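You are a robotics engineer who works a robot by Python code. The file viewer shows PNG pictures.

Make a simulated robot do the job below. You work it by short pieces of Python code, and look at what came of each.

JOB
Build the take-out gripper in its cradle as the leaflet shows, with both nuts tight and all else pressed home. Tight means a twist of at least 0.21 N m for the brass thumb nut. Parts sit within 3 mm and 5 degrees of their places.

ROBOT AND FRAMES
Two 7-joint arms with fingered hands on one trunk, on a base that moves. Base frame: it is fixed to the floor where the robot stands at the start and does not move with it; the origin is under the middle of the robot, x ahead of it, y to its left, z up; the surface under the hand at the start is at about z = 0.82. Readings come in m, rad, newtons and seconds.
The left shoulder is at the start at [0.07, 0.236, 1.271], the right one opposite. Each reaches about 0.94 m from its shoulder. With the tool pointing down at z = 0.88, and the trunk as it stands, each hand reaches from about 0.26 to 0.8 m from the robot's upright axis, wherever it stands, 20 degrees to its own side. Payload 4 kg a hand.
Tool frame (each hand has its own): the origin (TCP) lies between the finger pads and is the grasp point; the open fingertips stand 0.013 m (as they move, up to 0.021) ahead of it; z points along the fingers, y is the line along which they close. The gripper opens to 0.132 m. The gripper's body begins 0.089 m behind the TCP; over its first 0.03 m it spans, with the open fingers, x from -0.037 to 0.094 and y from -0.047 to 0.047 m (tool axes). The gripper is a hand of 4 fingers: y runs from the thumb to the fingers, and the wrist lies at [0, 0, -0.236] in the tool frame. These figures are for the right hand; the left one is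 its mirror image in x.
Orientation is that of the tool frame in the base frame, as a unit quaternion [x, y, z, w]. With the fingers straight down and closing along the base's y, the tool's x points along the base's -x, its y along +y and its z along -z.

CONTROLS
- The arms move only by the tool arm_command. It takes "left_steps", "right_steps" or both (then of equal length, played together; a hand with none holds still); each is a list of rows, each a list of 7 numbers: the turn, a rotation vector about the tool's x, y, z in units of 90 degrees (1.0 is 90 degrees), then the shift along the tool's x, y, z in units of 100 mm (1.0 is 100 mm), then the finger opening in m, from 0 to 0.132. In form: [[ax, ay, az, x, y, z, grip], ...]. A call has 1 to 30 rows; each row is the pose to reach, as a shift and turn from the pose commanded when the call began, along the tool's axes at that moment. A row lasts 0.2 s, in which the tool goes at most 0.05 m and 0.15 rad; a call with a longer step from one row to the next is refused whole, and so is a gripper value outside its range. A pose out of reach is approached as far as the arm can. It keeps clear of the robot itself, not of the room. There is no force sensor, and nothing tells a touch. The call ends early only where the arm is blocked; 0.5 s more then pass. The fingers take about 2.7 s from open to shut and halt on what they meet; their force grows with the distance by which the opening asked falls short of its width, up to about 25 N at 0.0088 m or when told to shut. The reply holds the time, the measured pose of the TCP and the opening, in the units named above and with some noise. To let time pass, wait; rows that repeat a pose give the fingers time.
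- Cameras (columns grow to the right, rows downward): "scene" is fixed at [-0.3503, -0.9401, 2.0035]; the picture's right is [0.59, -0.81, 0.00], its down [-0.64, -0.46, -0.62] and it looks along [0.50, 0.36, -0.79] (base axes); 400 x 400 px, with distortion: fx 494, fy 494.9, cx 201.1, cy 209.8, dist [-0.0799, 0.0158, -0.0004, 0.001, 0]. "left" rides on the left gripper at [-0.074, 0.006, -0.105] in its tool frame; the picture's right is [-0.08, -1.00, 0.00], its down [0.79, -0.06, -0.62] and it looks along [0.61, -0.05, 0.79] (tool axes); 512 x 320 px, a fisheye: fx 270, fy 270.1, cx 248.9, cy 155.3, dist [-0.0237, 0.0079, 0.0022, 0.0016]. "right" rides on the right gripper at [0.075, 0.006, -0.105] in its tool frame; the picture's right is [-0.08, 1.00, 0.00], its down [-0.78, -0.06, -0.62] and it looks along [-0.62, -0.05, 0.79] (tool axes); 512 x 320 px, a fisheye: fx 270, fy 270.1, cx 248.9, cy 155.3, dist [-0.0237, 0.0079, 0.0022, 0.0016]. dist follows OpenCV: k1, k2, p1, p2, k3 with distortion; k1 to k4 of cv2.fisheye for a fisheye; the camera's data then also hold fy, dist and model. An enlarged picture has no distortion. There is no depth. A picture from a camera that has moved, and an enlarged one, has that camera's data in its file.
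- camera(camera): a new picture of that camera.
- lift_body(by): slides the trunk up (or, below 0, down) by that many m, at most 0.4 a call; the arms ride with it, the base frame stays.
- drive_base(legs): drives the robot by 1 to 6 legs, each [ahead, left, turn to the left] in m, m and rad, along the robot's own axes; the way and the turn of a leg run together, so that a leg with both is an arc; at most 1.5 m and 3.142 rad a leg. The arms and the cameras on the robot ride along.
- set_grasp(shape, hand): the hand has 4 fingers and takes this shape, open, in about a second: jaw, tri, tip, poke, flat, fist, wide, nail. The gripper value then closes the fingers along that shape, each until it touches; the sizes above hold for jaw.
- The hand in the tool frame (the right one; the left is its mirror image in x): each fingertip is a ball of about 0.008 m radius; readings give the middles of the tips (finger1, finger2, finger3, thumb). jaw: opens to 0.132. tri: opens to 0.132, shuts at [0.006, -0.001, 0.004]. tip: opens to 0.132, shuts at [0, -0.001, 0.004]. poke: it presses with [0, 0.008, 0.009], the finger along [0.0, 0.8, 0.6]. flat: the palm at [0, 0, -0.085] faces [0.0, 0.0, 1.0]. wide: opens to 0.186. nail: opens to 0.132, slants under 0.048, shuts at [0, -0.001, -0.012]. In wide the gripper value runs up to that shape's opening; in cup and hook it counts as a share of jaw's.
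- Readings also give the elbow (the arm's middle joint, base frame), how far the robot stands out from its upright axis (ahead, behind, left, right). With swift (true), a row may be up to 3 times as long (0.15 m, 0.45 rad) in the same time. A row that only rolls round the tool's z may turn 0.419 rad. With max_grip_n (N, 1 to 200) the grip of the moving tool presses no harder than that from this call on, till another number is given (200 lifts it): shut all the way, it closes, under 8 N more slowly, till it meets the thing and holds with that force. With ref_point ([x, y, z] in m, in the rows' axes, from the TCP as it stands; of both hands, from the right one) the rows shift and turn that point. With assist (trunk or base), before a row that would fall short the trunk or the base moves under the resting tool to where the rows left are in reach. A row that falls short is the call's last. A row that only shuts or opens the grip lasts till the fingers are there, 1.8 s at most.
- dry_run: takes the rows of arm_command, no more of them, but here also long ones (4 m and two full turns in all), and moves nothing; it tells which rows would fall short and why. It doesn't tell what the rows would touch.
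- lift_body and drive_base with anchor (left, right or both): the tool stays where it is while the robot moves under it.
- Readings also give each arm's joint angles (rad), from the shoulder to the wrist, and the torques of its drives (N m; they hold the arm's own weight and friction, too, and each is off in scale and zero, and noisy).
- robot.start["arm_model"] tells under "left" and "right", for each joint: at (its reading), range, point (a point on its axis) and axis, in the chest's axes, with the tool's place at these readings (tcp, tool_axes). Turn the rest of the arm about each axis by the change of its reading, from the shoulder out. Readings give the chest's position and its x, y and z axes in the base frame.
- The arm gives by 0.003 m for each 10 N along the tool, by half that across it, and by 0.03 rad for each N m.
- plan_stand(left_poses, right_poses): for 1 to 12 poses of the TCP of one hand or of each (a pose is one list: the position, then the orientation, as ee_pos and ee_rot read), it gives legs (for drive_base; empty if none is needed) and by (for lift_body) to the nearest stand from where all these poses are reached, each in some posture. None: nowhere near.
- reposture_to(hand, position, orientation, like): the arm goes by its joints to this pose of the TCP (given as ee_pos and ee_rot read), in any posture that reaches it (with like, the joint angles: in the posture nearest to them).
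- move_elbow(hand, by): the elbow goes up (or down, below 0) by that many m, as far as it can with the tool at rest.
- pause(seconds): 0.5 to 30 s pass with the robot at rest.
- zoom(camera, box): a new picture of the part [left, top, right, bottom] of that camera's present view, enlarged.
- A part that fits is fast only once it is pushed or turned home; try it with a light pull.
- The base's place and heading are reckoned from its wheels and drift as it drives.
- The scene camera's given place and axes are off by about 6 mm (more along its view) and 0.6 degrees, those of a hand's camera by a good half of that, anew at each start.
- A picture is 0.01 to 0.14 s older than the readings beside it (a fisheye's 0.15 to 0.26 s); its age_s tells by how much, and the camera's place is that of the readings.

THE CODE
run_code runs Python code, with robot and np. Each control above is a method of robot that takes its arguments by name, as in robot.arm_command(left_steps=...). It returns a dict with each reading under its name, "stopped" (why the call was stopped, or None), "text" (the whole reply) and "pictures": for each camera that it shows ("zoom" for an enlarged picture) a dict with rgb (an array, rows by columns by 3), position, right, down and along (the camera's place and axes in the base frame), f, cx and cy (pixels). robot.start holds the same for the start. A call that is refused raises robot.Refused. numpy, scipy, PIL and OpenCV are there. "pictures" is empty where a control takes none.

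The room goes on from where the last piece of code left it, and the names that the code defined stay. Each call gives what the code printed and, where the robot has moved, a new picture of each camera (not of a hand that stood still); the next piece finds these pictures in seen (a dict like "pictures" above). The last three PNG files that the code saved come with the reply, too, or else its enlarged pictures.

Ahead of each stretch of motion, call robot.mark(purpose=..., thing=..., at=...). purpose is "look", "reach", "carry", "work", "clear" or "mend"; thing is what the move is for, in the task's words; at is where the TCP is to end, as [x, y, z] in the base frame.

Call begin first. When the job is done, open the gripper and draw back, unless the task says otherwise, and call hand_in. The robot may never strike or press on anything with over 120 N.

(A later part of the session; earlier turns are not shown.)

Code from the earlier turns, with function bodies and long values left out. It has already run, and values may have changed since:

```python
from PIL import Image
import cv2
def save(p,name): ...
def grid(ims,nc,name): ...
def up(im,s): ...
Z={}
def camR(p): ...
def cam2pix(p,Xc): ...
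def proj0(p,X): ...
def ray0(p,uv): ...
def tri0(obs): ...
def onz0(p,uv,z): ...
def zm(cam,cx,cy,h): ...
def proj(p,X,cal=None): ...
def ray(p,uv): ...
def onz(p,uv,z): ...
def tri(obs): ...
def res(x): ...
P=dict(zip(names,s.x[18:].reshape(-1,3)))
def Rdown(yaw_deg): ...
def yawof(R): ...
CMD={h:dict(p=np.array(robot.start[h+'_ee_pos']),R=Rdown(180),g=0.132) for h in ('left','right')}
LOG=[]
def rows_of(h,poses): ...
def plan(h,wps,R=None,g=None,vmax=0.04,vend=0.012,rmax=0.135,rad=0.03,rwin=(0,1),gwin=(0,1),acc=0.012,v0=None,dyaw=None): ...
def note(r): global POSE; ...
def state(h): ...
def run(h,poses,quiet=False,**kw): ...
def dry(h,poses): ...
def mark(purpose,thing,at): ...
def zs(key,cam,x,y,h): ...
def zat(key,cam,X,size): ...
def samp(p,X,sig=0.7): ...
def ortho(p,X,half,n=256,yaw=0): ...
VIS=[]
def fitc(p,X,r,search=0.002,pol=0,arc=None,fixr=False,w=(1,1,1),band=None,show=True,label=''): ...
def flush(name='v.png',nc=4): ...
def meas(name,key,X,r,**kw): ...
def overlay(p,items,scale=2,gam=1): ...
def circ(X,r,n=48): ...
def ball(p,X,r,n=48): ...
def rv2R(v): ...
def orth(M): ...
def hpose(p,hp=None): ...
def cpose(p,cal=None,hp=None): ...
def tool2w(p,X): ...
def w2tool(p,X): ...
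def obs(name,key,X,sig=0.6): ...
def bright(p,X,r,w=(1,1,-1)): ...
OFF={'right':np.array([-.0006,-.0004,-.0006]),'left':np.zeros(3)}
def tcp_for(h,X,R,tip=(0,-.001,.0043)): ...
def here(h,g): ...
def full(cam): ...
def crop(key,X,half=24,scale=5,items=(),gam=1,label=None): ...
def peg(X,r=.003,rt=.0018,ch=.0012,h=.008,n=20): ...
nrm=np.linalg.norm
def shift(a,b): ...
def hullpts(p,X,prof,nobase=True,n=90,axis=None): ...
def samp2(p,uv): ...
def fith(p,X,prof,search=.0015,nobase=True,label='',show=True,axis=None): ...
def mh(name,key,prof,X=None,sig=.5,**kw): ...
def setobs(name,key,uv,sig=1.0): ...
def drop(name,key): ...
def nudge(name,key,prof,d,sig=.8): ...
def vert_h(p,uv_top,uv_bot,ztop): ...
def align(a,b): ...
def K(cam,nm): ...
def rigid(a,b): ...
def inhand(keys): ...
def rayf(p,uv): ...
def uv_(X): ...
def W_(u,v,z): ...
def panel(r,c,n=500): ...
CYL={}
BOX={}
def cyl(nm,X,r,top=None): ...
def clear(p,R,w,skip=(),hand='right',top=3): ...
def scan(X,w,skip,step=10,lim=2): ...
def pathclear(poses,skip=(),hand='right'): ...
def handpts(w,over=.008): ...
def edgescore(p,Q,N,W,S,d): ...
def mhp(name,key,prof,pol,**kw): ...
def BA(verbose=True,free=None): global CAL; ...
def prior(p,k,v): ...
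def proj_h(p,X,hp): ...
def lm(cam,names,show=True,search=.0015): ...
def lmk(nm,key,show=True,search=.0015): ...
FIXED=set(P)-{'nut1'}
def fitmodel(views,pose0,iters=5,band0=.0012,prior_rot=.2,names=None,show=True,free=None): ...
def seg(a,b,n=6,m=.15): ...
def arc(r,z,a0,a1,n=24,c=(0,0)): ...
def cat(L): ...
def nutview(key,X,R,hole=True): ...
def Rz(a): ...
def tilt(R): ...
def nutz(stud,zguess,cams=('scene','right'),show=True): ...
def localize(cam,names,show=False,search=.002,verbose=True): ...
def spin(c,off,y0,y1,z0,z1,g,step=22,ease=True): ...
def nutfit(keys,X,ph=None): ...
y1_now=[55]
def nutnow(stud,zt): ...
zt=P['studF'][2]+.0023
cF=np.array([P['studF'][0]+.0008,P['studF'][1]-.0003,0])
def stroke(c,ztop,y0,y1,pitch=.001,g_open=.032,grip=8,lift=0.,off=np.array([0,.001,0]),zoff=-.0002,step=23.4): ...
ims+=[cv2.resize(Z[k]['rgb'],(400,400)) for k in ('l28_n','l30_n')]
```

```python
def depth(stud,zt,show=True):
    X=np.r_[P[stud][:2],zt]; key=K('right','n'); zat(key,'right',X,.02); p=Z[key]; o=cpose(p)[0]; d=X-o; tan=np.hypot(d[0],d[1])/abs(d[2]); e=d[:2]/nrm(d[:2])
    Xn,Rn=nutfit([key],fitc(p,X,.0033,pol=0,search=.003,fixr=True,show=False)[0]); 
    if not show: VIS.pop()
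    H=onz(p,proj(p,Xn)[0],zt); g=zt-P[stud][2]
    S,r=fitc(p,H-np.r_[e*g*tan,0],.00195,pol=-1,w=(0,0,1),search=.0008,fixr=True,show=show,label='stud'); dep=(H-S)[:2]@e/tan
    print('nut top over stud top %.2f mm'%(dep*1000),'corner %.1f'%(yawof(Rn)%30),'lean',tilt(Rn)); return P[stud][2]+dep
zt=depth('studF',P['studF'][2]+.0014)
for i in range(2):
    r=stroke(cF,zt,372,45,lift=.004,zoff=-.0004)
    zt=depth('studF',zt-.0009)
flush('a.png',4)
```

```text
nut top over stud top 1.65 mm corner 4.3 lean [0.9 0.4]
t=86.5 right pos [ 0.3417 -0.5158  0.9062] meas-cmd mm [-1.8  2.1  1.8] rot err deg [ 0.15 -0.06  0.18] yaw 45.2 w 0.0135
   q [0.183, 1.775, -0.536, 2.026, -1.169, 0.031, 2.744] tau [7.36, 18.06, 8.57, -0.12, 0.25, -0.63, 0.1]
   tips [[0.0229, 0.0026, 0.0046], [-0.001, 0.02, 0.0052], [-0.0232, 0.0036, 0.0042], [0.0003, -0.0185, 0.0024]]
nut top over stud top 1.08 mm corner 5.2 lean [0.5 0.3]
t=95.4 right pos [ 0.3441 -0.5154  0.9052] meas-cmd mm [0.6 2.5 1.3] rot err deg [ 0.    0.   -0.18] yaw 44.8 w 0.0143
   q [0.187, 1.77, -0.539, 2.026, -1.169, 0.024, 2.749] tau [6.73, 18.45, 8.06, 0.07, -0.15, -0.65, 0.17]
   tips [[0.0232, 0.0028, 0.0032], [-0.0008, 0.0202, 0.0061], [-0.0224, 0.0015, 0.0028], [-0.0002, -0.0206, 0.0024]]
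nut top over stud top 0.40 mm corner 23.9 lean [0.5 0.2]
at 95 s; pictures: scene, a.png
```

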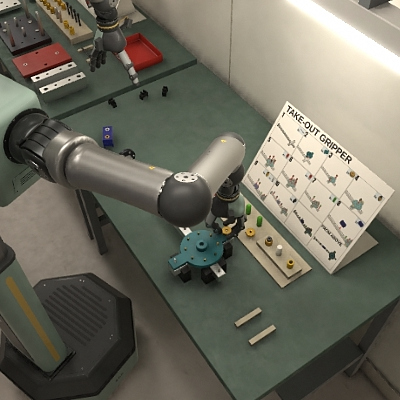

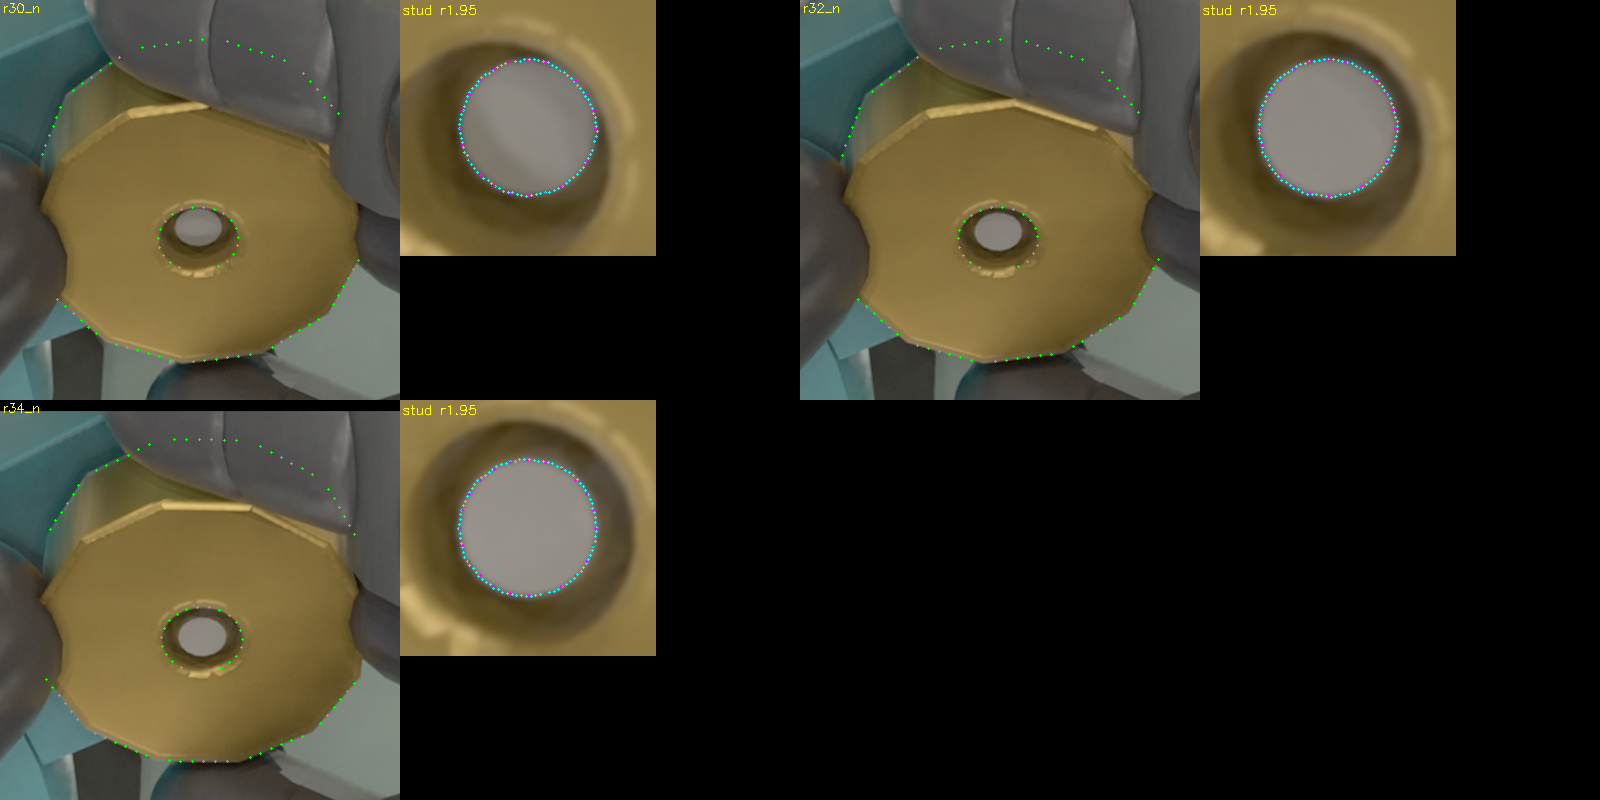

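```python
for i in range(3):
    z0=zt; r=stroke(cF,zt,372,45,lift=.005,zoff=-.0002,pitch=.0008)
    zt=depth('studF',zt-.0007)
    if z0-zt<.00035 or r.get('stopped'): break
flush('a.png',4)
```

```text
t=104.3 right pos [ 0.3414 -0.5185  0.9037] meas-cmd mm [-2.1 -0.6  0.1] rot err deg [0.17 0.19 0.03] yaw 45.0 w 0.0134
   q [0.187, 1.763, -0.536, 2.016, -1.182, 0.026, 2.737] tau [7.85, 17.26, 8.84, 0.55, 0.79, -0.47, 0.16]
   tips [[0.0233, 0.0048, 0.0035], [-0.0003, 0.0197, 0.0057], [-0.0236, 0.0015, 0.004], [0.0002, -0.0218, 0.0033]]
nut top over stud top 0.35 mm corner 27.6 lean [0.4 0.3]
at 104 s; pictures: scene, a.png
```

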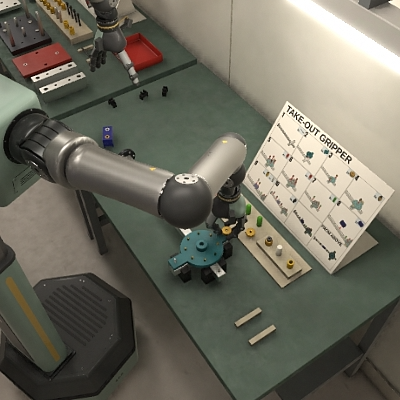

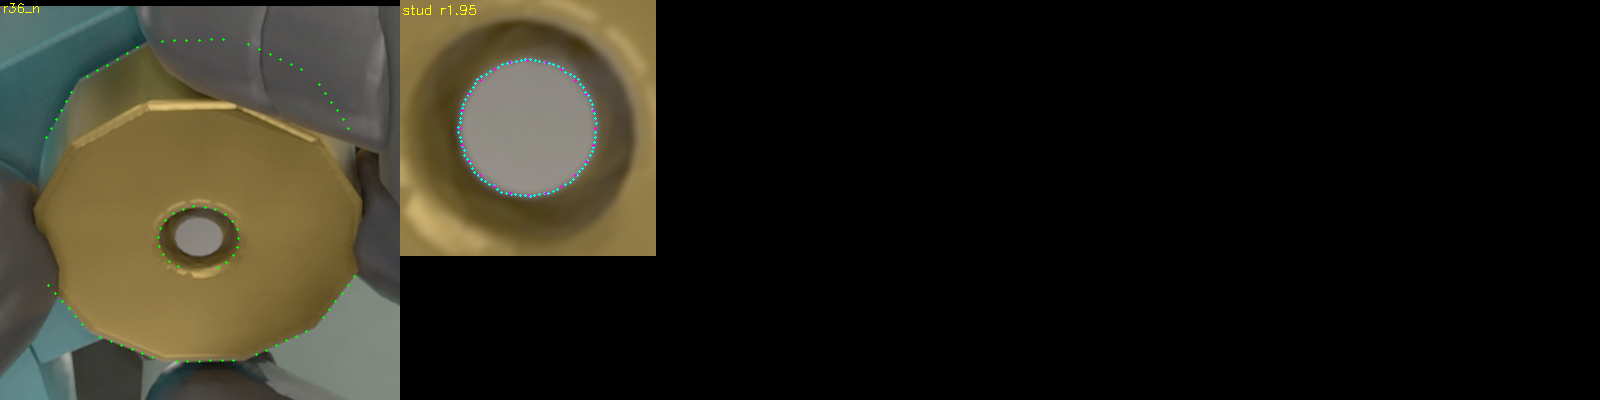

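```python
localize('left',['p1','p2','p3','p4','p5','p6'],search=.0012)
X=np.r_[P['studF'][:2],.895]; zat(K('left','n'),'left',X,.028); zat(K('scene','n'),'scene',X,.03)
g=lambda im:np.clip(255*(im/255.)**.6,0,255).astype(np.uint8)
zt=.9045
it=lambda X:[(circ(np.r_[X[:2],X[2]-.0092],.014),(0,255,0)),(circ(np.r_[X[:2],X[2]-.0154],.008),(255,0,255))]
a=overlay(Z[K('left','n')],it(np.r_[P['studF'][:2],zt]),1,.6); b=cv2.resize(g(Z[K('scene','n')]['rgb']),(512,512))
c=overlay(Z['l22_n'],it(np.r_[P['studF'][:2],.9148]),1,.6); d=overlay(Z['l13_nut1'],it(P['nut1']),1,.6)
grid([a,b,c,d],2,'a.png')
# tray top from the feet of the two loose pins and of a cup
print(tri([(Z['r15_v'],(485/2,365/2)),(Z['s0_nuts'],(74,185))]))
```

```text
('left', 36) true-cmd [-0.8 -0.9 -0.2] mrad [ 1.1  2.3 -0.6] res mm {'p1': np.float64(0.09), 'p2': np.float64(0.04), 'p3': np.float64(0.03), 'p4': np.float64(0.06), 'p5': np.float64(0.21), 'p6': np.float64(0.22)}
(array([ 0.4348, -0.4891,  0.8293]), [0.36, 0.36])
at 104 s; pictures: a.png
```

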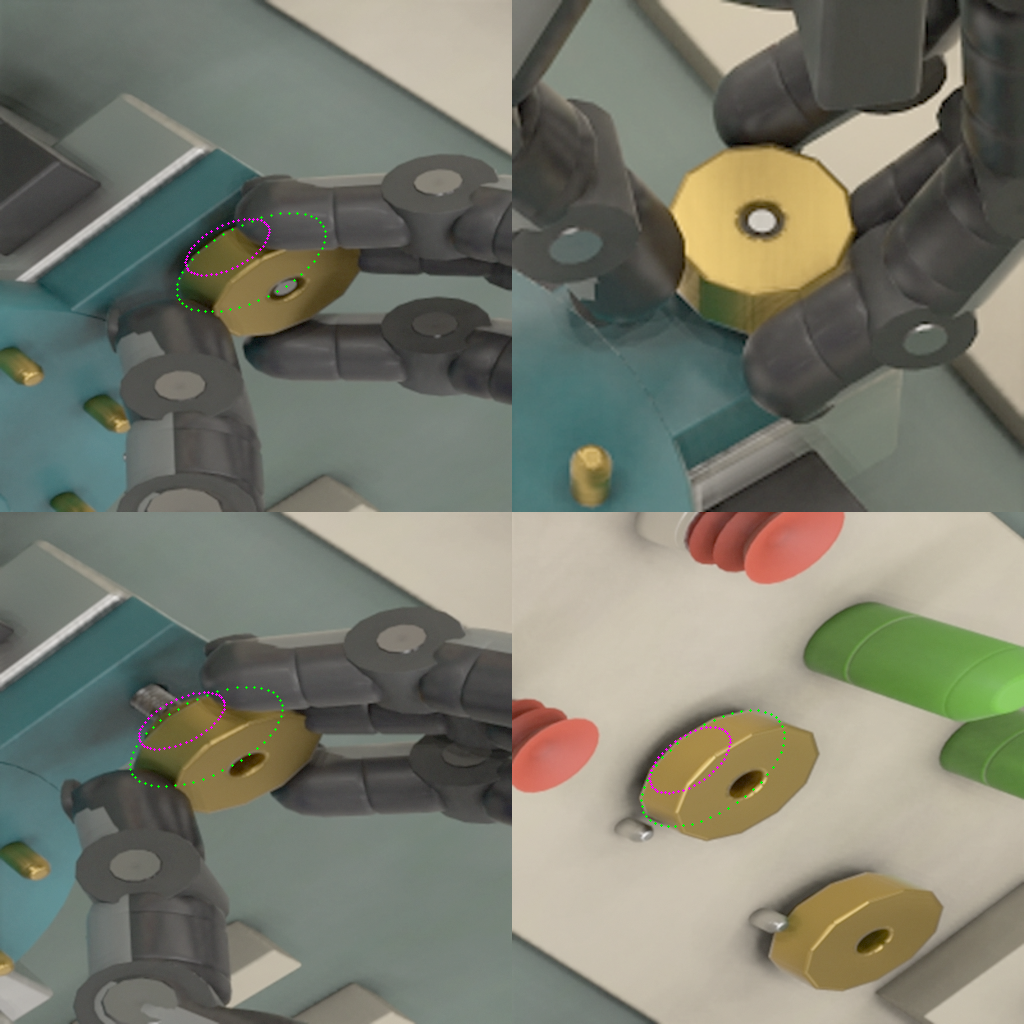

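```python
off=np.array([0,.002,0]); z=zt-.0006
back=spin(cF,off,45,140,CMD['right']['p'][2],z,.032,step=20)
back=[(p+[0,0,d],R,g) for (p,R,g),d in zip(back,(.0015,.003,.003,.003,.0015,0))]; print(len(back))
r=run('right',here('right',.032)+back)
def corner(stud,zt):
    X=np.r_[P[stud][:2],zt]; key=K('right','n'); zat(key,'right',X,.022); p=Z[key]
    Xn,Rn=nutfit([key],fitc(p,X,.00195,pol=-1,w=(0,0,1),search=.004,fixr=True,show=False)[0]); print('   corner %.1f'%(yawof(Rn)%30),'nut in tool',np.round(w2tool(p,Xn)*1000,1))
corner('studF',zt)
r=run('right',here('right',0.)*2,max_grip_n=25); print(r['right_fingertips']); corner('studF',zt)
r=run('right',spin(cF,off,140,120,z,z,0.,step=7)); print(r['right_fingertips']); corner('studF',zt)
flush('a.png',3)
```

```text
6
t=107.2 right pos [ 0.3422 -0.5208  0.9056] meas-cmd mm [-0.8 -0.6  1.7] rot err deg [-0.08 -0.22  0.12] yaw 140.1 w 0.0315
   q [0.038, 1.855, -0.468, 2.035, -1.063, 0.066, 1.107] tau [7.79, 18.28, 7.42, 0.59, 0.05, -0.23, 0.14]
   corner 27.8 nut in tool [ 1.9  3.  -1.1]
t=108.5 right pos [ 0.3422 -0.5206  0.9056] meas-cmd mm [-0.8 -0.4  1.7] rot err deg [ 0.07 -0.15 -0.13] yaw 139.9 w 0.0149
   q [0.038, 1.855, -0.468, 2.035, -1.065, 0.066, 1.11] tau [7.29, 17.85, 7.26, 0.41, -0.03, -0.12, 0.12]
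[[0.023, 0.0091, 0.0049], [0.0002, 0.0236, 0.0057], [-0.0232, 0.0081, 0.0065], [-0.0003, -0.0198, 0.0039]]
   corner 27.4 nut in tool [ 1.8  2.8 -0.6]
t=109.8 right pos [ 0.339  -0.5217  0.9037] meas-cmd mm [-3.5 -2.1 -0.2] rot err deg [-0.14  0.21  0.16] yaw 120.2 w 0.0103
   q [0.075, 1.836, -0.489, 2.033, -1.091, 0.058, 1.445] tau [8.67, 15.97, 10.06, 1.35, 1.55, 0.49, 0.25]
[[0.0236, -0.0053, -0.0005], [-0.0005, 0.0237, 0.0043], [-0.0234, -0.0062, 0.0005], [-0.0004, -0.014, 0.0018]]
   corner 23.0 nut in tool [ 2.4  5.5 -1.4]
at 110 s; pictures: scene, right, a.png
```

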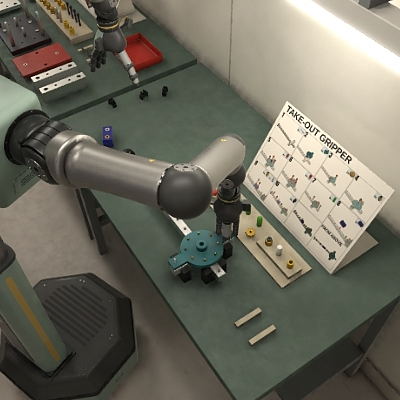

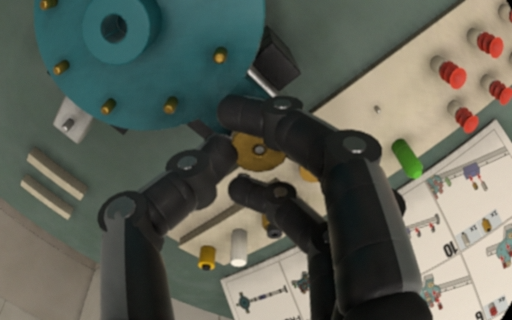

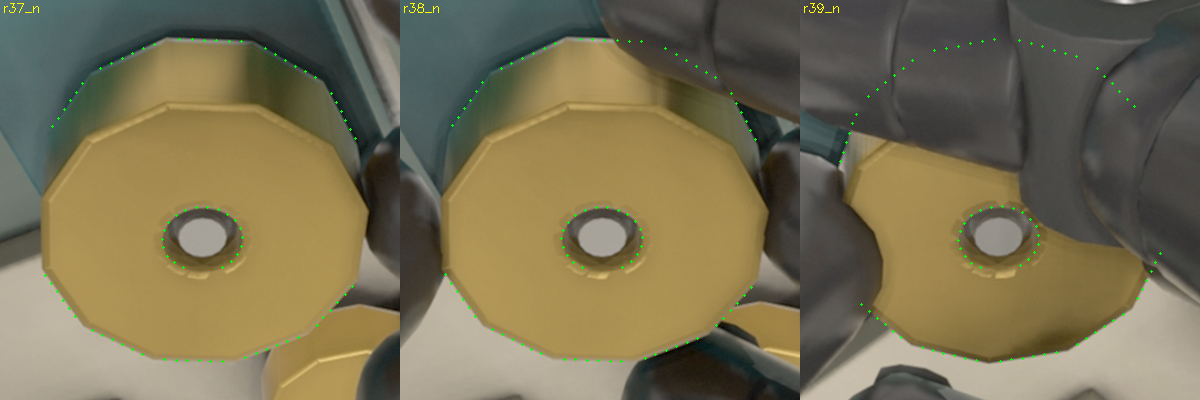

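```python
r=run('right',spin(cF,off,120,95,z,z,0.,step=7)); print(r['right_fingertips']); corner('studF',zt)
VIS.append(cv2.resize(zs(K('right','v'),'right',255,150,60),(400,400))); VIS.append(cv2.resize(zat(K('left','n'),'left',X,.035),(400,400)))
flush('a.png',3)
print([ (l['t'],l['right_joint torques'][6]) for l in LOG])
```

```text
t=111.3 right pos [ 0.3381 -0.5205  0.9046] meas-cmd mm [-4.2 -1.7  0.7] rot err deg [-0.09  0.24  0.35] yaw 95.4 w 0.0096
   q [0.117, 1.817, -0.511, 2.033, -1.119, 0.047, 1.873] tau [9.21, 16.83, 9.88, -0.26, 1.8, -0.35, 0.46]
[[0.0227, -0.0066, -0.0006], [-0.0005, 0.0237, 0.0043], [-0.0235, -0.0069, -0.0004], [-0.0007, -0.0134, 0.0024]]
   corner 0.8 nut in tool [ 3.6  5.7 -2.7]
[(0.9, 0.16), (5.2, 0.12), (5.7, 0.1), (9.2, 0.14), (12.5, 0.12), (13.0, 0.13), (14.3, 0.15), (14.8, 0.13), (16.2, 0.19), (17.2, 0.08), (18.0, 0.12), (21.1, 0.15), (22.0, 0.14), (25.6, 0.07), (26.1, 0.13), (28.5, 0.13), (29.5, 0.14), (35.6, 0.15), (36.1, 0.13), (37.5, 0.16), (38.0, 0.14), (42.6, 0.09), (47.3, 0.18), (51.6, 0.12), (55.9, 0.21), (60.2, 0.21), (64.8, 0.12), (69.1, 0.13), (73.8, 0.14), (77.8, 0.18), (82.4, 0.18), (86.5, 0.1), (91.2, 0.18), (95.4, 0.17), (100.2, 0.15), (104.3, 0.16), (107.2, 0.14), (108.5, 0.12), (109.8, 0.25), (111.3, 0.46)]
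at 111 s; pictures: scene, right, a.png
```

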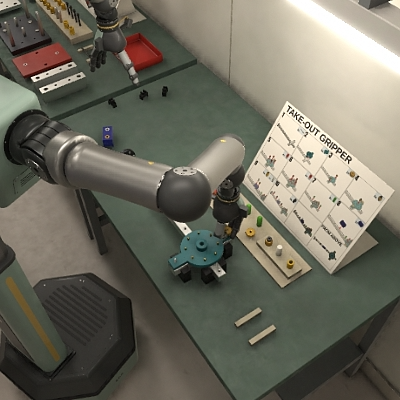

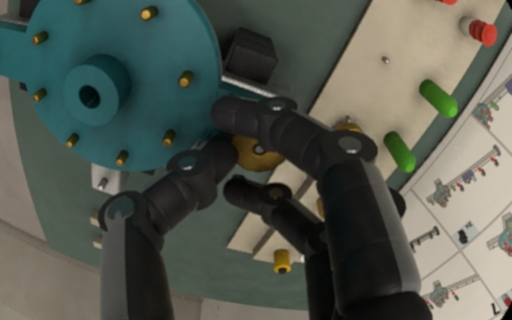

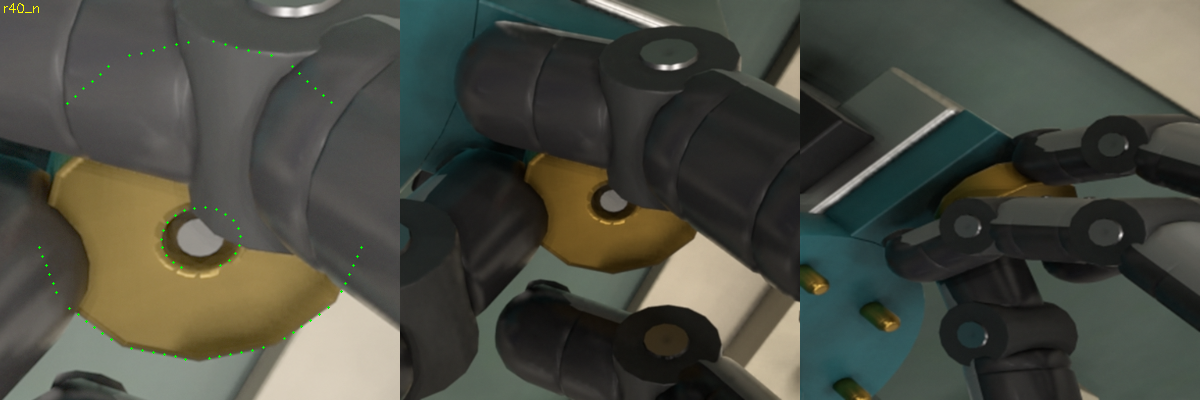

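```python
r=run('right',spin(cF,off,95,91,z,z,0.,step=4)); print(r['right_fingertips']); corner('studF',zt); VIS.clear()
def scanw(X,w,skip,step=5,lim=2): scan(X,w,skip,step,lim)
BOX['tray']=(-200,288,128,238,829.5); BOX['table']=(-500,800,-130,600,823.5); CYL['nutF']=(0,84.5,14,904.5)
CYL['disc']=(0,0,59,889.1); CYL['hub']=(0,0,15.7,905.5); BOX['tab']=(-18,18,-100,100,889.1)
for i in range(8): cyl('q%d'%i,P['q%d'%i],3)
BOX['rack']=(-190,-45,158,208,843.5); CYL['pin2']=(4.8,159.3,2.5,835); CYL['pin1']=(59.8,159.6,2.5,835)
for k in ('g1','g2'): cyl(k,P[k],7.3)
scan([*P['nut2'][:2],.8405],.034,('nut2','tray'),5,1.5)
```

```text
t=111.9 right pos [ 0.3374 -0.5202  0.9035] meas-cmd mm [-4.9 -1.5 -0.4] rot err deg [0.16 0.33 0.38] yaw 91.4 w 0.0096
   q [0.122, 1.81, -0.511, 2.032, -1.126, 0.051, 1.941] tau [9.02, 16.18, 10.82, 0.53, 1.99, 0.07, 0.34]
[[0.0227, -0.0066, -0.0006], [-0.0005, 0.0237, 0.0043], [-0.0235, -0.0069, -0.0004], [-0.0007, -0.0134, 0.0024]]
   corner 27.2 nut in tool [ 3.4  6.3 -2.4]
200 [('pin2', 1.9), ('tab', 3.2)];
at 112 s; pictures: scene, right, 653_zoom.png
```

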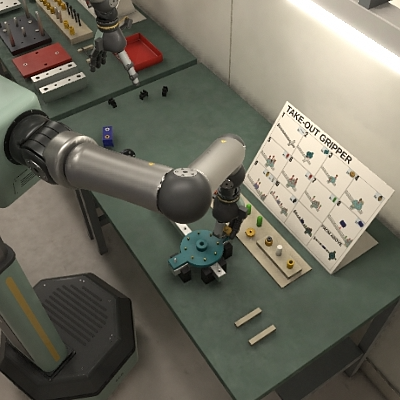

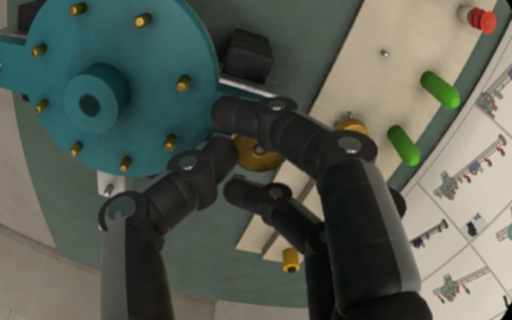

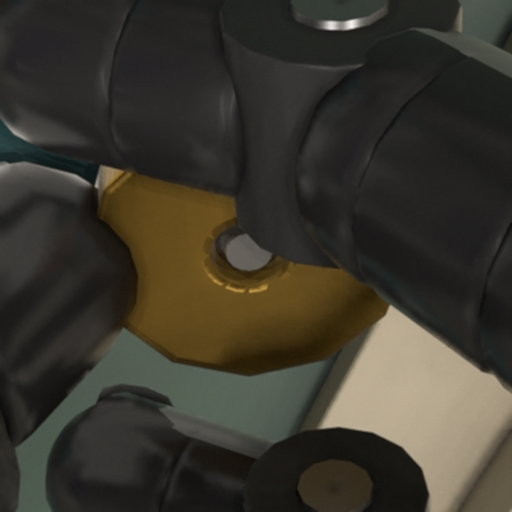

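```python
r=run('right',spin(cF,off,91,76,z,z,0.,step=5)); print(r['right_fingertips']); corner('studF',zt)
r=robot.pause(seconds=0.5); note(r); state('right'); corner('studF',zt); flush('a.png',3)
```

```text
t=112.9 right pos [ 0.3389 -0.5187  0.9063] meas-cmd mm [-3.4 -0.6  2.4] rot err deg [0.06 0.48 0.35] yaw 76.4 w 0.0091
   q [0.141, 1.792, -0.511, 2.028, -1.154, 0.044, 2.199] tau [9.15, 17.0, 10.75, -0.64, 1.76, -1.04, 0.44]
[[0.0227, -0.0066, -0.0006], [0.0001, 0.024, 0.0057], [-0.0235, -0.0069, -0.0004], [-0.0001, -0.0137, 0.0024]]
   corner 15.9 nut in tool [ 3.1  5.6 -1.9]
t=114.2 right pos [ 0.339  -0.5186  0.9063] meas-cmd mm [-3.3 -0.5  2.4] rot err deg [0.08 0.64 0.19] yaw 76.2 w 0.0091
   q [0.14, 1.792, -0.51, 2.028, -1.155, 0.044, 2.203] tau [9.59, 17.38, 10.8, -0.49, 1.83, -0.94, 0.34]
   corner 13.7 nut in tool [ 2.7  5.5 -1.7]
at 114 s; pictures: scene, right, a.png
```

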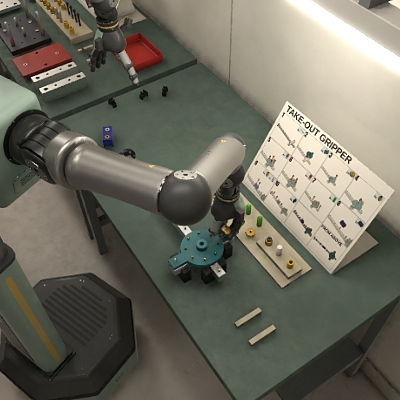

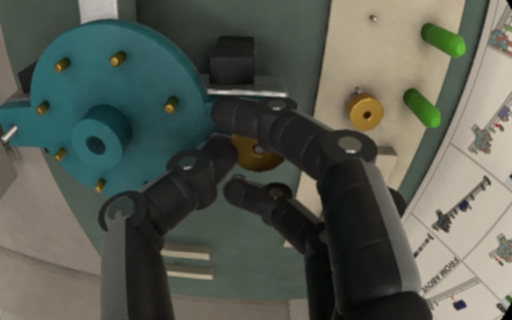

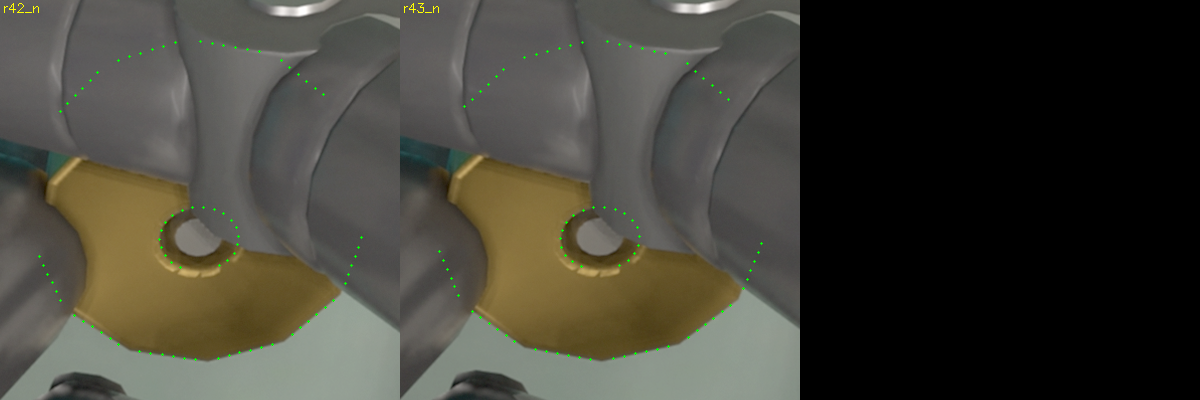

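```python
r=run('right',spin(cF,off,76,51,z,z,0.,step=5)); print(r['right_fingertips']); corner('studF',zt)
r=robot.pause(seconds=0.5); note(r); state('right'); corner('studF',zt); flush('a.png',3)
```

```text
t=118.2 right pos [ 0.339  -0.5152  0.9041] meas-cmd mm [-3.7  2.2  0.2] rot err deg [0.26 0.25 0.95] yaw 52.0 w 0.0073
   q [0.176, 1.777, -0.532, 2.028, -1.171, 0.037, 2.628] tau [8.42, 17.73, 9.64, -1.54, 1.38, -1.46, 0.5]
[[0.0227, -0.0066, -0.0006], [0.0, 0.0248, 0.0055], [-0.0235, -0.0069, -0.0004], [0.0009, -0.0135, 0.003]]
   corner 25.9 nut in tool [ 1.8  5.2 -0.8]
t=119.5 right pos [ 0.3391 -0.5152  0.9041] meas-cmd mm [-3.6  2.2  0.2] rot err deg [0.21 0.35 0.54] yaw 51.5 w 0.0073
   q [0.176, 1.775, -0.532, 2.028, -1.173, 0.035, 2.634] tau [8.84, 18.21, 9.64, -1.79, 1.32, -1.65, 0.34]
   corner 22.1 nut in tool [ 4.2  5.3 -3.6]
at 120 s; pictures: scene, right, a.png
```

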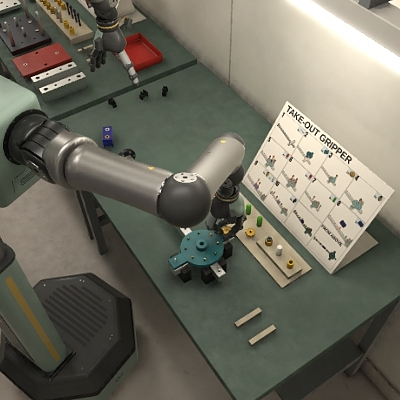

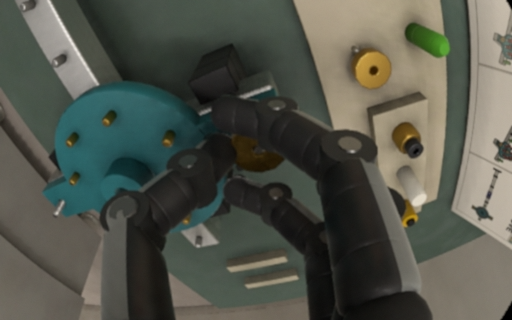

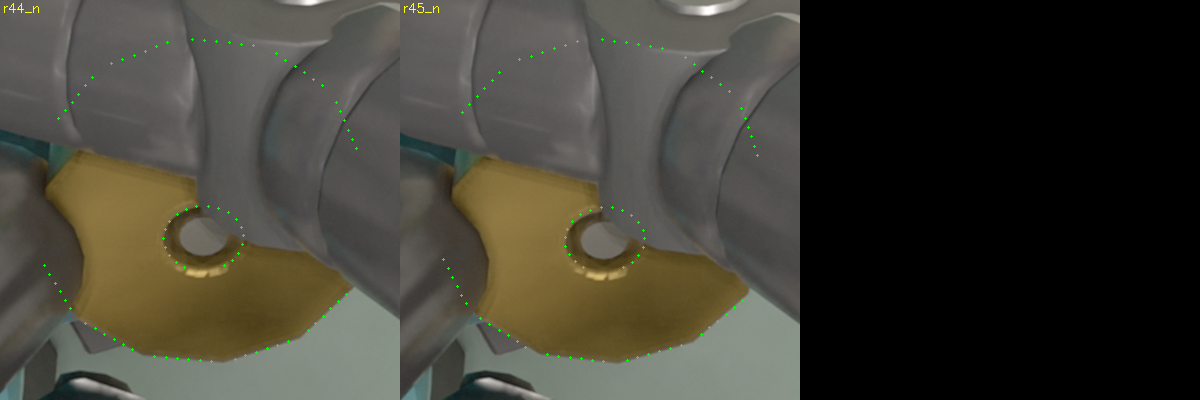

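```python
p0=CMD['right']['p'].copy(); R0=CMD['right']['R'].copy()
mark('clear','brass thumb nut',p0+[0,0,.03])
r=run('right',here('right',.034)*2,max_grip_n=8); print(r['right_fingertips'])
zF=depth('studF',P['studF'][2]+.0002); flush('a.png',2)
OFF['right']=np.array([-.0002,.0003,.0012])
for yaw in range(185,215,3):
    R=Rdown(yaw); print(yaw,clear(P['nut2']-[0,0,.0035]-R@[0,0,.005],R,.034,('nut2','tray'),top=4))
```

```text
t=121.7 right pos [ 0.3431 -0.5186  0.9056] meas-cmd mm [ 0.4 -1.2  1.7] rot err deg [0.21 0.1  0.08] yaw 51.1 w 0.0366
   q [0.176, 1.775, -0.529, 2.025, -1.171, 0.031, 2.639] tau [7.24, 18.08, 7.86, 0.75, 0.01, -0.17, 0.13]
[[0.0222, 0.0255, 0.0043], [-0.0005, 0.0311, 0.0061], [-0.0232, 0.0251, 0.0042], [0.0001, -0.027, 0.0043]]
nut top over stud top 0.24 mm corner 22.3 lean [-0.3 -1.7]
185 [('fit', -0.9), ('pin2', 0.8), ('rack', 1.3), ('table', 9.6)]
188 [('fit', 0.4), ('pin2', 0.8), ('rack', 1.9), ('table', 9.6)]
191 [('pin2', 0.9), ('fit', 1.9), ('rack', 2.5), ('tab', 8.3)]
194 [('pin2', 1.1), ('rack', 3.3), ('fit', 3.7), ('tab', 6.5)]
197 [('pin2', 1.4), ('rack', 4.1), ('tab', 5.1), ('fit', 5.6)]
200 [('pin2', 1.8), ('tab', 3.9), ('rack', 5.0), ('fit', 7.6)]
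203 [('pin2', 2.2), ('tab', 2.8), ('rack', 5.9), ('nutF', 6.2)]
206 [('tab', 1.8), ('pin2', 2.6), ('nutF', 4.5), ('rack', 6.9)]
209 [('tab', 0.9), ('nutF', 3.0), ('pin2', 3.1), ('rack', 8.0)]
212 [('tab', 0.3), ('nutF', 1.9), ('pin2', 3.7), ('rack', 9.2)]
at 122 s; pictures: scene, right, a.png
```

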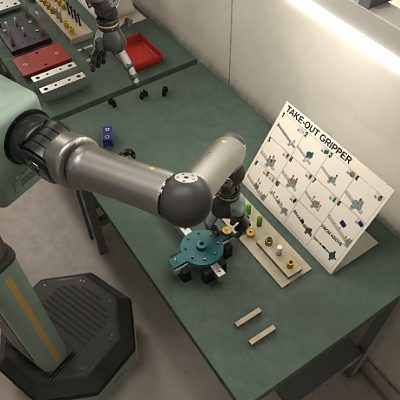

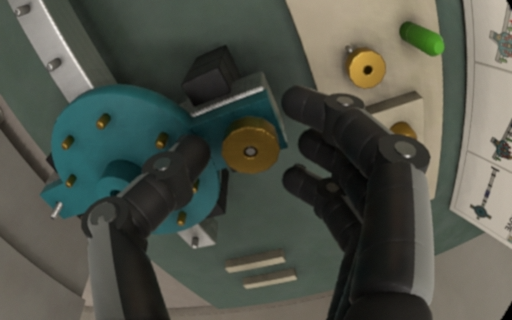

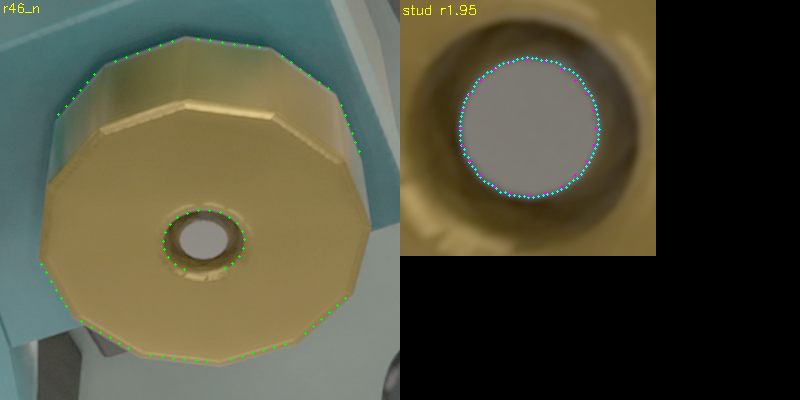

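```python
R=Rdown(201); tg=tcp_for('right',P['nut2']-[0,0,.0036],R,tip=(0,0,.005)); hov=tg+[0,0,.022]
p0=CMD['right']['p'].copy()
pl=plan('right',[p0+[0,0,.035],np.r_[hov[:2],p0[2]+.03],hov],R,0.034,rwin=(.1,.62),rmax=.145,rad=.03,vend=.006,vmax=.025); pathclear(pl[1:]); dry('right',pl)
mark('reach','brass thumb nut',tg)
r=run('right',pl); r=robot.pause(seconds=0.5); note(r); state('right')
zs(K('right','v'),'right',250,140,130); Image.fromarray(up(Z[K('right','v')]['rgb'],2)).save('a.png')
f=full('right'); print({k:np.round(proj(f,P[k])[0]) for k in ('nut2','g1','g2','fit','white','cupA4','cupB4','cupA3','cupB3')})
```

```text
path clearance [(('nutF', 8.7), 21), (('nutF', 8.9), 0), (('nutF', 10.3), 20)] of 22
23 rows: every row is in reach
right fingertips at the last pose, as now bent (base frame): [[0.386, -0.541, 0.863], [0.405, -0.527, 0.862], [0.428, -0.524, 0.863], [0.426, -0.581, 0.864]]
t=126.8 right pos [ 0.4161 -0.5574  0.8677] meas-cmd mm [-0.4 -1.8  1.1] rot err deg [ 0.2   0.15 -0.13] yaw -159.1 w 0.034
   q [-0.714, 1.984, 0.059, 1.71, -0.846, 0.218, 0.023] tau [12.21, 13.49, 6.8, -0.6, 0.0, -0.26, 0.11]
t=127.3 right pos [ 0.416  -0.5574  0.8677] meas-cmd mm [-0.5 -1.8  1.1] rot err deg [ 0.23  0.04 -0.13] yaw -159.1 w 0.034
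   q [-0.71, 1.983, 0.059, 1.71, -0.846, 0.216, 0.023] tau [11.99, 13.67, 6.76, -0.61, -0.06, -0.18, 0.16]
{'nut2': array([252., 129.]), 'g1': array([294., 245.]), 'g2': array([226., 215.]), 'fit': array([123., 117.]), 'white': array([36., 84.]), 'cupA4': array([395., 225.]), 'cupB4': array([346., 257.]), 'cupA3': array([416., 240.]), 'cupB3': array([373., 267.])}
at 127 s; pictures: scene, right, a.png
```

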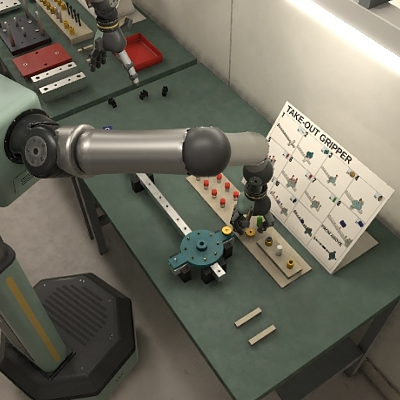

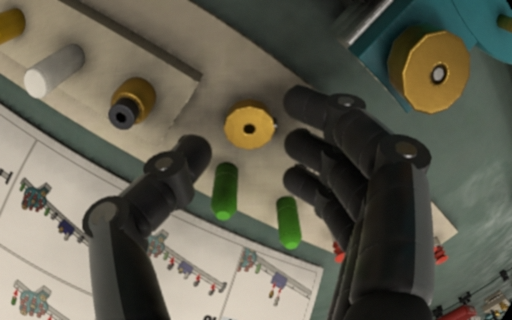

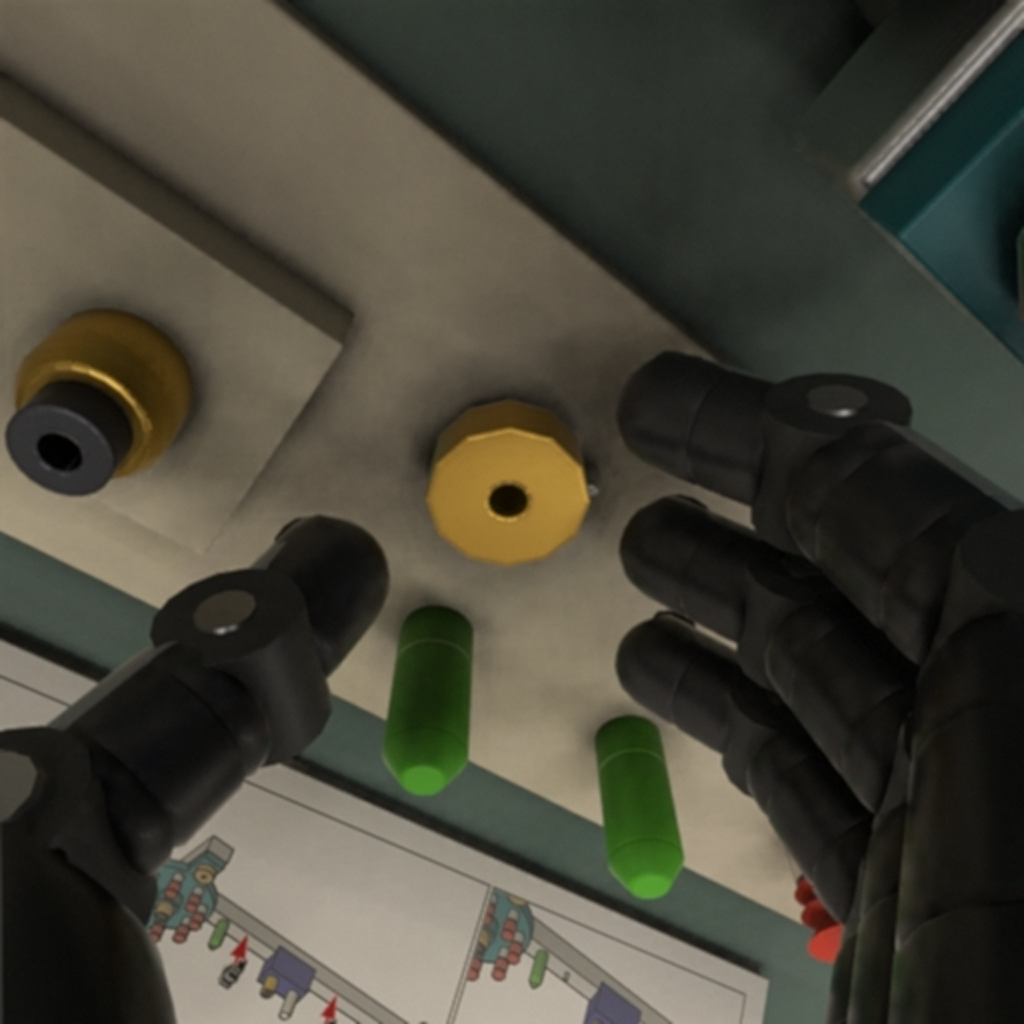

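```python
o,Rt=localize('right',['nut2','g1','g2','fit','white'])
OFF['right']=o-CMD['right']['p']; tg=tcp_for('right',P['nut2']-[0,0,.0036],R,tip=(0,0,.005)); print(tg-CMD['right']['p'])
r=run('right',plan('right',[tg],vmax=.012,vend=.005)+[(tg,R,0.)]*4,max_grip_n=8); print(r['right_fingertips'])
zs(K('right','v'),'right',250,150,70); Image.fromarray(Z[K('right','v')]['rgb']).save('a.png')
```

```text
('right', 48) true-cmd [-1.1 -0.7  0.8] mrad [ 2.6  2.3 -0.5] res mm {'nut2': np.float64(0.02), 'g1': np.float64(0.08), 'g2': np.float64(0.09), 'fit': np.float64(0.14), 'white': np.float64(0.06)}
[ 0.0009  0.001  -0.0216]
t=129.8 right pos [ 0.4164 -0.5548  0.8445] meas-cmd mm [-1.  -0.2 -0.5] rot err deg [ 0.23  0.04 -0.13] yaw -159.1 w 0.0151
   q [-0.815, 1.991, 0.098, 1.684, -0.789, 0.204, 0.035] tau [11.63, 12.62, 6.47, -0.97, 0.01, -0.2, 0.18]
[[0.0238, 0.006, 0.0044], [0.0, 0.0207, 0.0061], [-0.0233, 0.0061, 0.0054], [0.0006, -0.0219, 0.0034]]
at 130 s; pictures: scene, right, a.png
```

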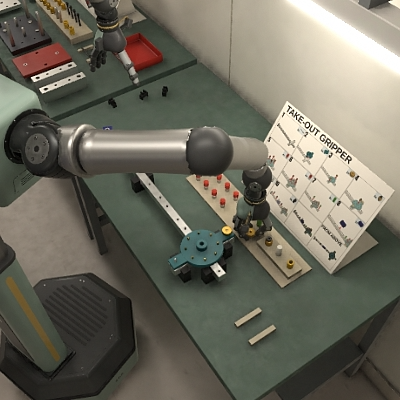

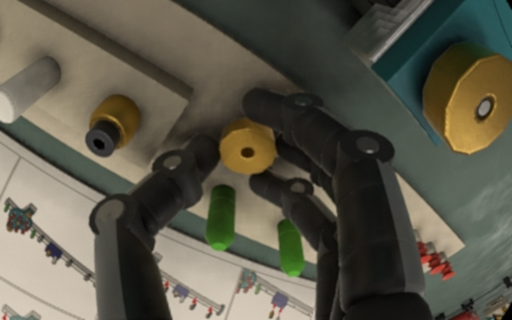

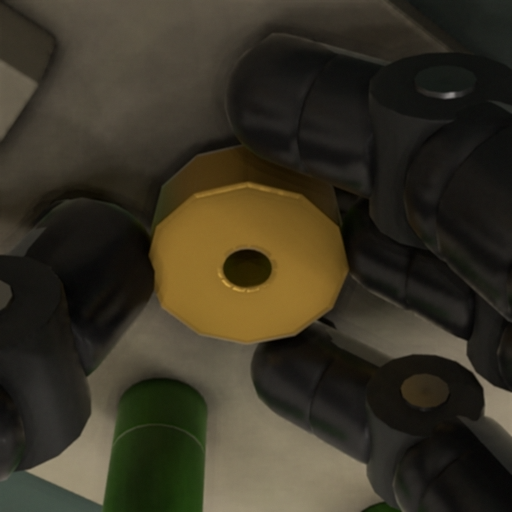

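```python
CYL.pop('nut2'); FIXED-={'nut2'}
OFF['right']=np.array([-.0007,.0002,.001])
R=Rdown(388); hov=tcp_for('right',P['studN']+[0,0,.0153+.005],R,tip=(0,.0015,.001))
p0=CMD['right']['p'].copy(); R0=CMD['right']['R'].copy()
pl=plan('right',[p0+[0,0,.105],hov+[0,0,.025],hov],R,rwin=(.17,.93),rmax=.145,rad=.04,vend=.006,dyaw=187,vmax=.025,v0=.002,acc=.005); pl=here('right',0.)*2+pl; pathclear(pl[4:]); dry('right',pl)
cN=np.array([P['studN'][0]+.0007,P['studN'][1]-.0002,0])
dry('right',[pl[10],pl[20],pl[-1]]+spin(cN,np.zeros(3),388,62,.91,.91,0.))
```

```text
path clearance [(('studN', 9.5), 27), (('nutF', 15.3), 0), (('studN', 15.4), 26)] of 28
32 rows: right hand would fall short: row 15, 16 (row 15: joint 4, 7 at its end (1 is at the shoulder); short by 0.018 m and 0.14 rad; the last pose is in reach with the trunk moved by 0.05 m; with assist the robot looks for a place from which the rows are in reach)
right fingertips at the last pose, as now bent (base frame): [[0.208, -0.452, 0.921], [0.194, -0.475, 0.92], [0.167, -0.473, 0.921], [0.174, -0.438, 0.922]]
19 rows: right hand would fall short: row 3, 4 (row 3: joint 4, 7 at its end (1 is at the shoulder); short by 0.012 m and 0.122 rad; another posture of the arm reaches the last pose; with assist the robot looks for a place from which the rows are in reach)
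right fingertips at the last pose, as now bent (base frame): [[0.202, -0.441, 0.906], [0.203, -0.468, 0.905], [0.18, -0.482, 0.906], [0.166, -0.448, 0.907]]
at 130 s; pictures: scene
```

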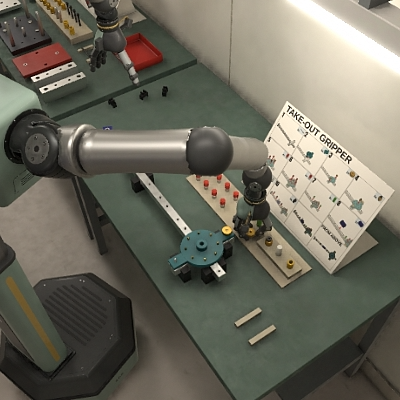

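```python
def mk(yaw,zup=.025):
    R=Rdown(yaw); hov=tcp_for('right',P['studN']+[0,0,.0153+.005],R,tip=(0,.0015,.001))
    return plan('right',[p0+[0,0,.105],hov+[0,0,zup],hov],R,rwin=(.17,.93),rmax=.145,rad=.04,vend=.006,dyaw=yaw-201,vmax=.025,v0=.002,acc=.005)
for yaw,y1 in [(360,30),(345,15),(330,0),(345,45),(300,60)]:
    pl=mk(yaw); ps=pl[3::3]+[pl[-1]]+spin(cN,np.zeros(3),yaw,y1,.91,.91,0.); print(yaw,y1,len(pl[3::3])+1,len(ps),robot.dry_run(right_steps=rows_of('right',ps))['text'].split('\n')[0])
```

```text
360 30 9 25 right hand would fall short: row 8, 9 (row 8: joint 4 at its end (1 is at the shoulder); short by 0.018 m and 0.157 rad; another posture of the arm reaches the last pose; with assist the robot looks for a place from which the rows are in reach)
345 15 9 25 right hand would fall short: row 7, 8, 9, 24, 25 (row 7: joint 4 at its end (1 is at the shoulder); short by 0.004 m and 0.035 rad; another posture of the arm reaches the last pose; with assist the robot looks for a place from which the rows are in reach)
330 0 8 24 right hand would fall short: row 7, 23, 24 (row 7: joint 4 at its end (1 is at the shoulder); short by 0.018 m and 0.105 rad; another posture of the arm reaches the last pose; with assist the robot looks for a place from which the rows are in reach)
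345 45 9 24 right hand would fall short: row 7, 8, 9 (row 7: joint 4 at its end (1 is at the shoulder); short by 0.004 m and 0.035 rad; another posture of the arm reaches the last pose; with assist the robot looks for a place from which the rows are in reach)
300 60 7 19 right hand would fall short: row 6, 7 (row 6: joint 4 at its end (1 is at the shoulder); short by 0.017 m and 0.07 rad; another posture of the arm reaches the last pose; with assist the robot looks for a place from which the rows are in reach)
at 130 s; pictures: scene
```

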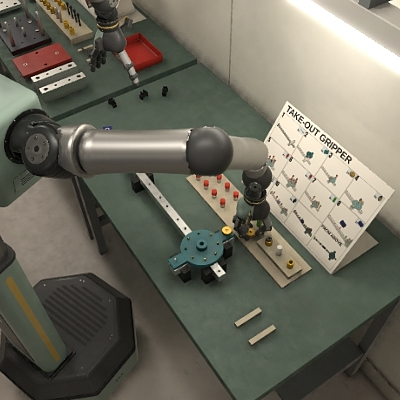

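```python
mark('carry','brass thumb nut',P['studN']+[0,0,.012])
r=run('right',[(p0+[0,0,d],R0,0.) for d in (0,0,.0005,.002)]); print(r['right_fingertips'])
r=robot.lift_body(by=0.10); note(r)
for h in CMD: CMD[h]['p']=CMD[h]['p']+[0,0,.10]
state('right'); state('left'); print(r['right_fingertips'],r['chest position'])
def mk(yaw,zup=.025):
    R=Rdown(yaw); hov=tcp_for('right',P['studN']+[0,0,.0153+.005],R,tip=(0,.0015,.001))
    return plan('right',[hov+[0,0,zup],hov],R,rwin=(0,.93),rmax=.145,rad=.04,vend=.006,dyaw=yaw-201,vmax=.025)
for yaw,y1 in [(375,48),(360,33),(345,18)]:
    pl=mk(yaw); ps=pl[2::3]+[pl[-1]]+spin(cN,np.zeros(3),yaw,y1,.91,.905,0.); print(yaw,y1,len(pl[2::3])+1,len(ps),robot.dry_run(right_steps=rows_of('right',ps))['text'].split('\n')[0])
Image.fromarray(zs(K('right','v'),'right',250,150,70)).save('a.png')
```

```text
t=131.0 right pos [ 0.4168 -0.5564  0.8472] meas-cmd mm [-0.6 -1.8  0.2] rot err deg [ 0.11  0.02 -0.13] yaw -159.1 w 0.0152
   q [-0.808, 1.993, 0.098, 1.688, -0.792, 0.204, 0.035] tau [11.53, 13.06, 7.27, 0.5, -0.11, 0.47, 0.14]
[[0.0228, 0.0051, 0.0026], [0.0001, 0.0207, 0.0061], [-0.0227, 0.0039, 0.0043], [-0.0003, -0.019, 0.003]]
t=132.8 right pos [ 0.4189 -0.5555  0.9457] meas-cmd mm [ 1.5 -0.9 -1.3] rot err deg [ 0.2   0.15 -0.13] yaw -159.1 w 0.015
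   q [-0.803, 1.993, 0.096, 1.688, -0.798, 0.208, 0.035] tau [12.21, 12.1, 6.34, -0.5, -0.13, -0.27, 0.05]
t=132.8 left pos [ 0.4845 -0.0244  1.2402] meas-cmd mm [-0.3  0.  -0.8] rot err deg [0.11 0.23 0.  ] yaw -180.0 w 0.1317
   q [2.353, 0.075, -2.011, 1.669, -1.121, 0.74, -1.553] tau [18.35, 4.05, 7.45, -3.85, 0.14, 0.03, 0.08]
[[0.0228, 0.0051, 0.0026], [0.0001, 0.0207, 0.0061], [-0.0227, 0.0039, 0.0043], [-0.0003, -0.019, 0.003]] [0.0052, -0.0026, 1.3691]
375 48 8 24 every row is in reach
360 33 8 24 every row is in reach
345 18 7 23 every row is in reach
at 133 s; pictures: scene, right, left, a.png
```

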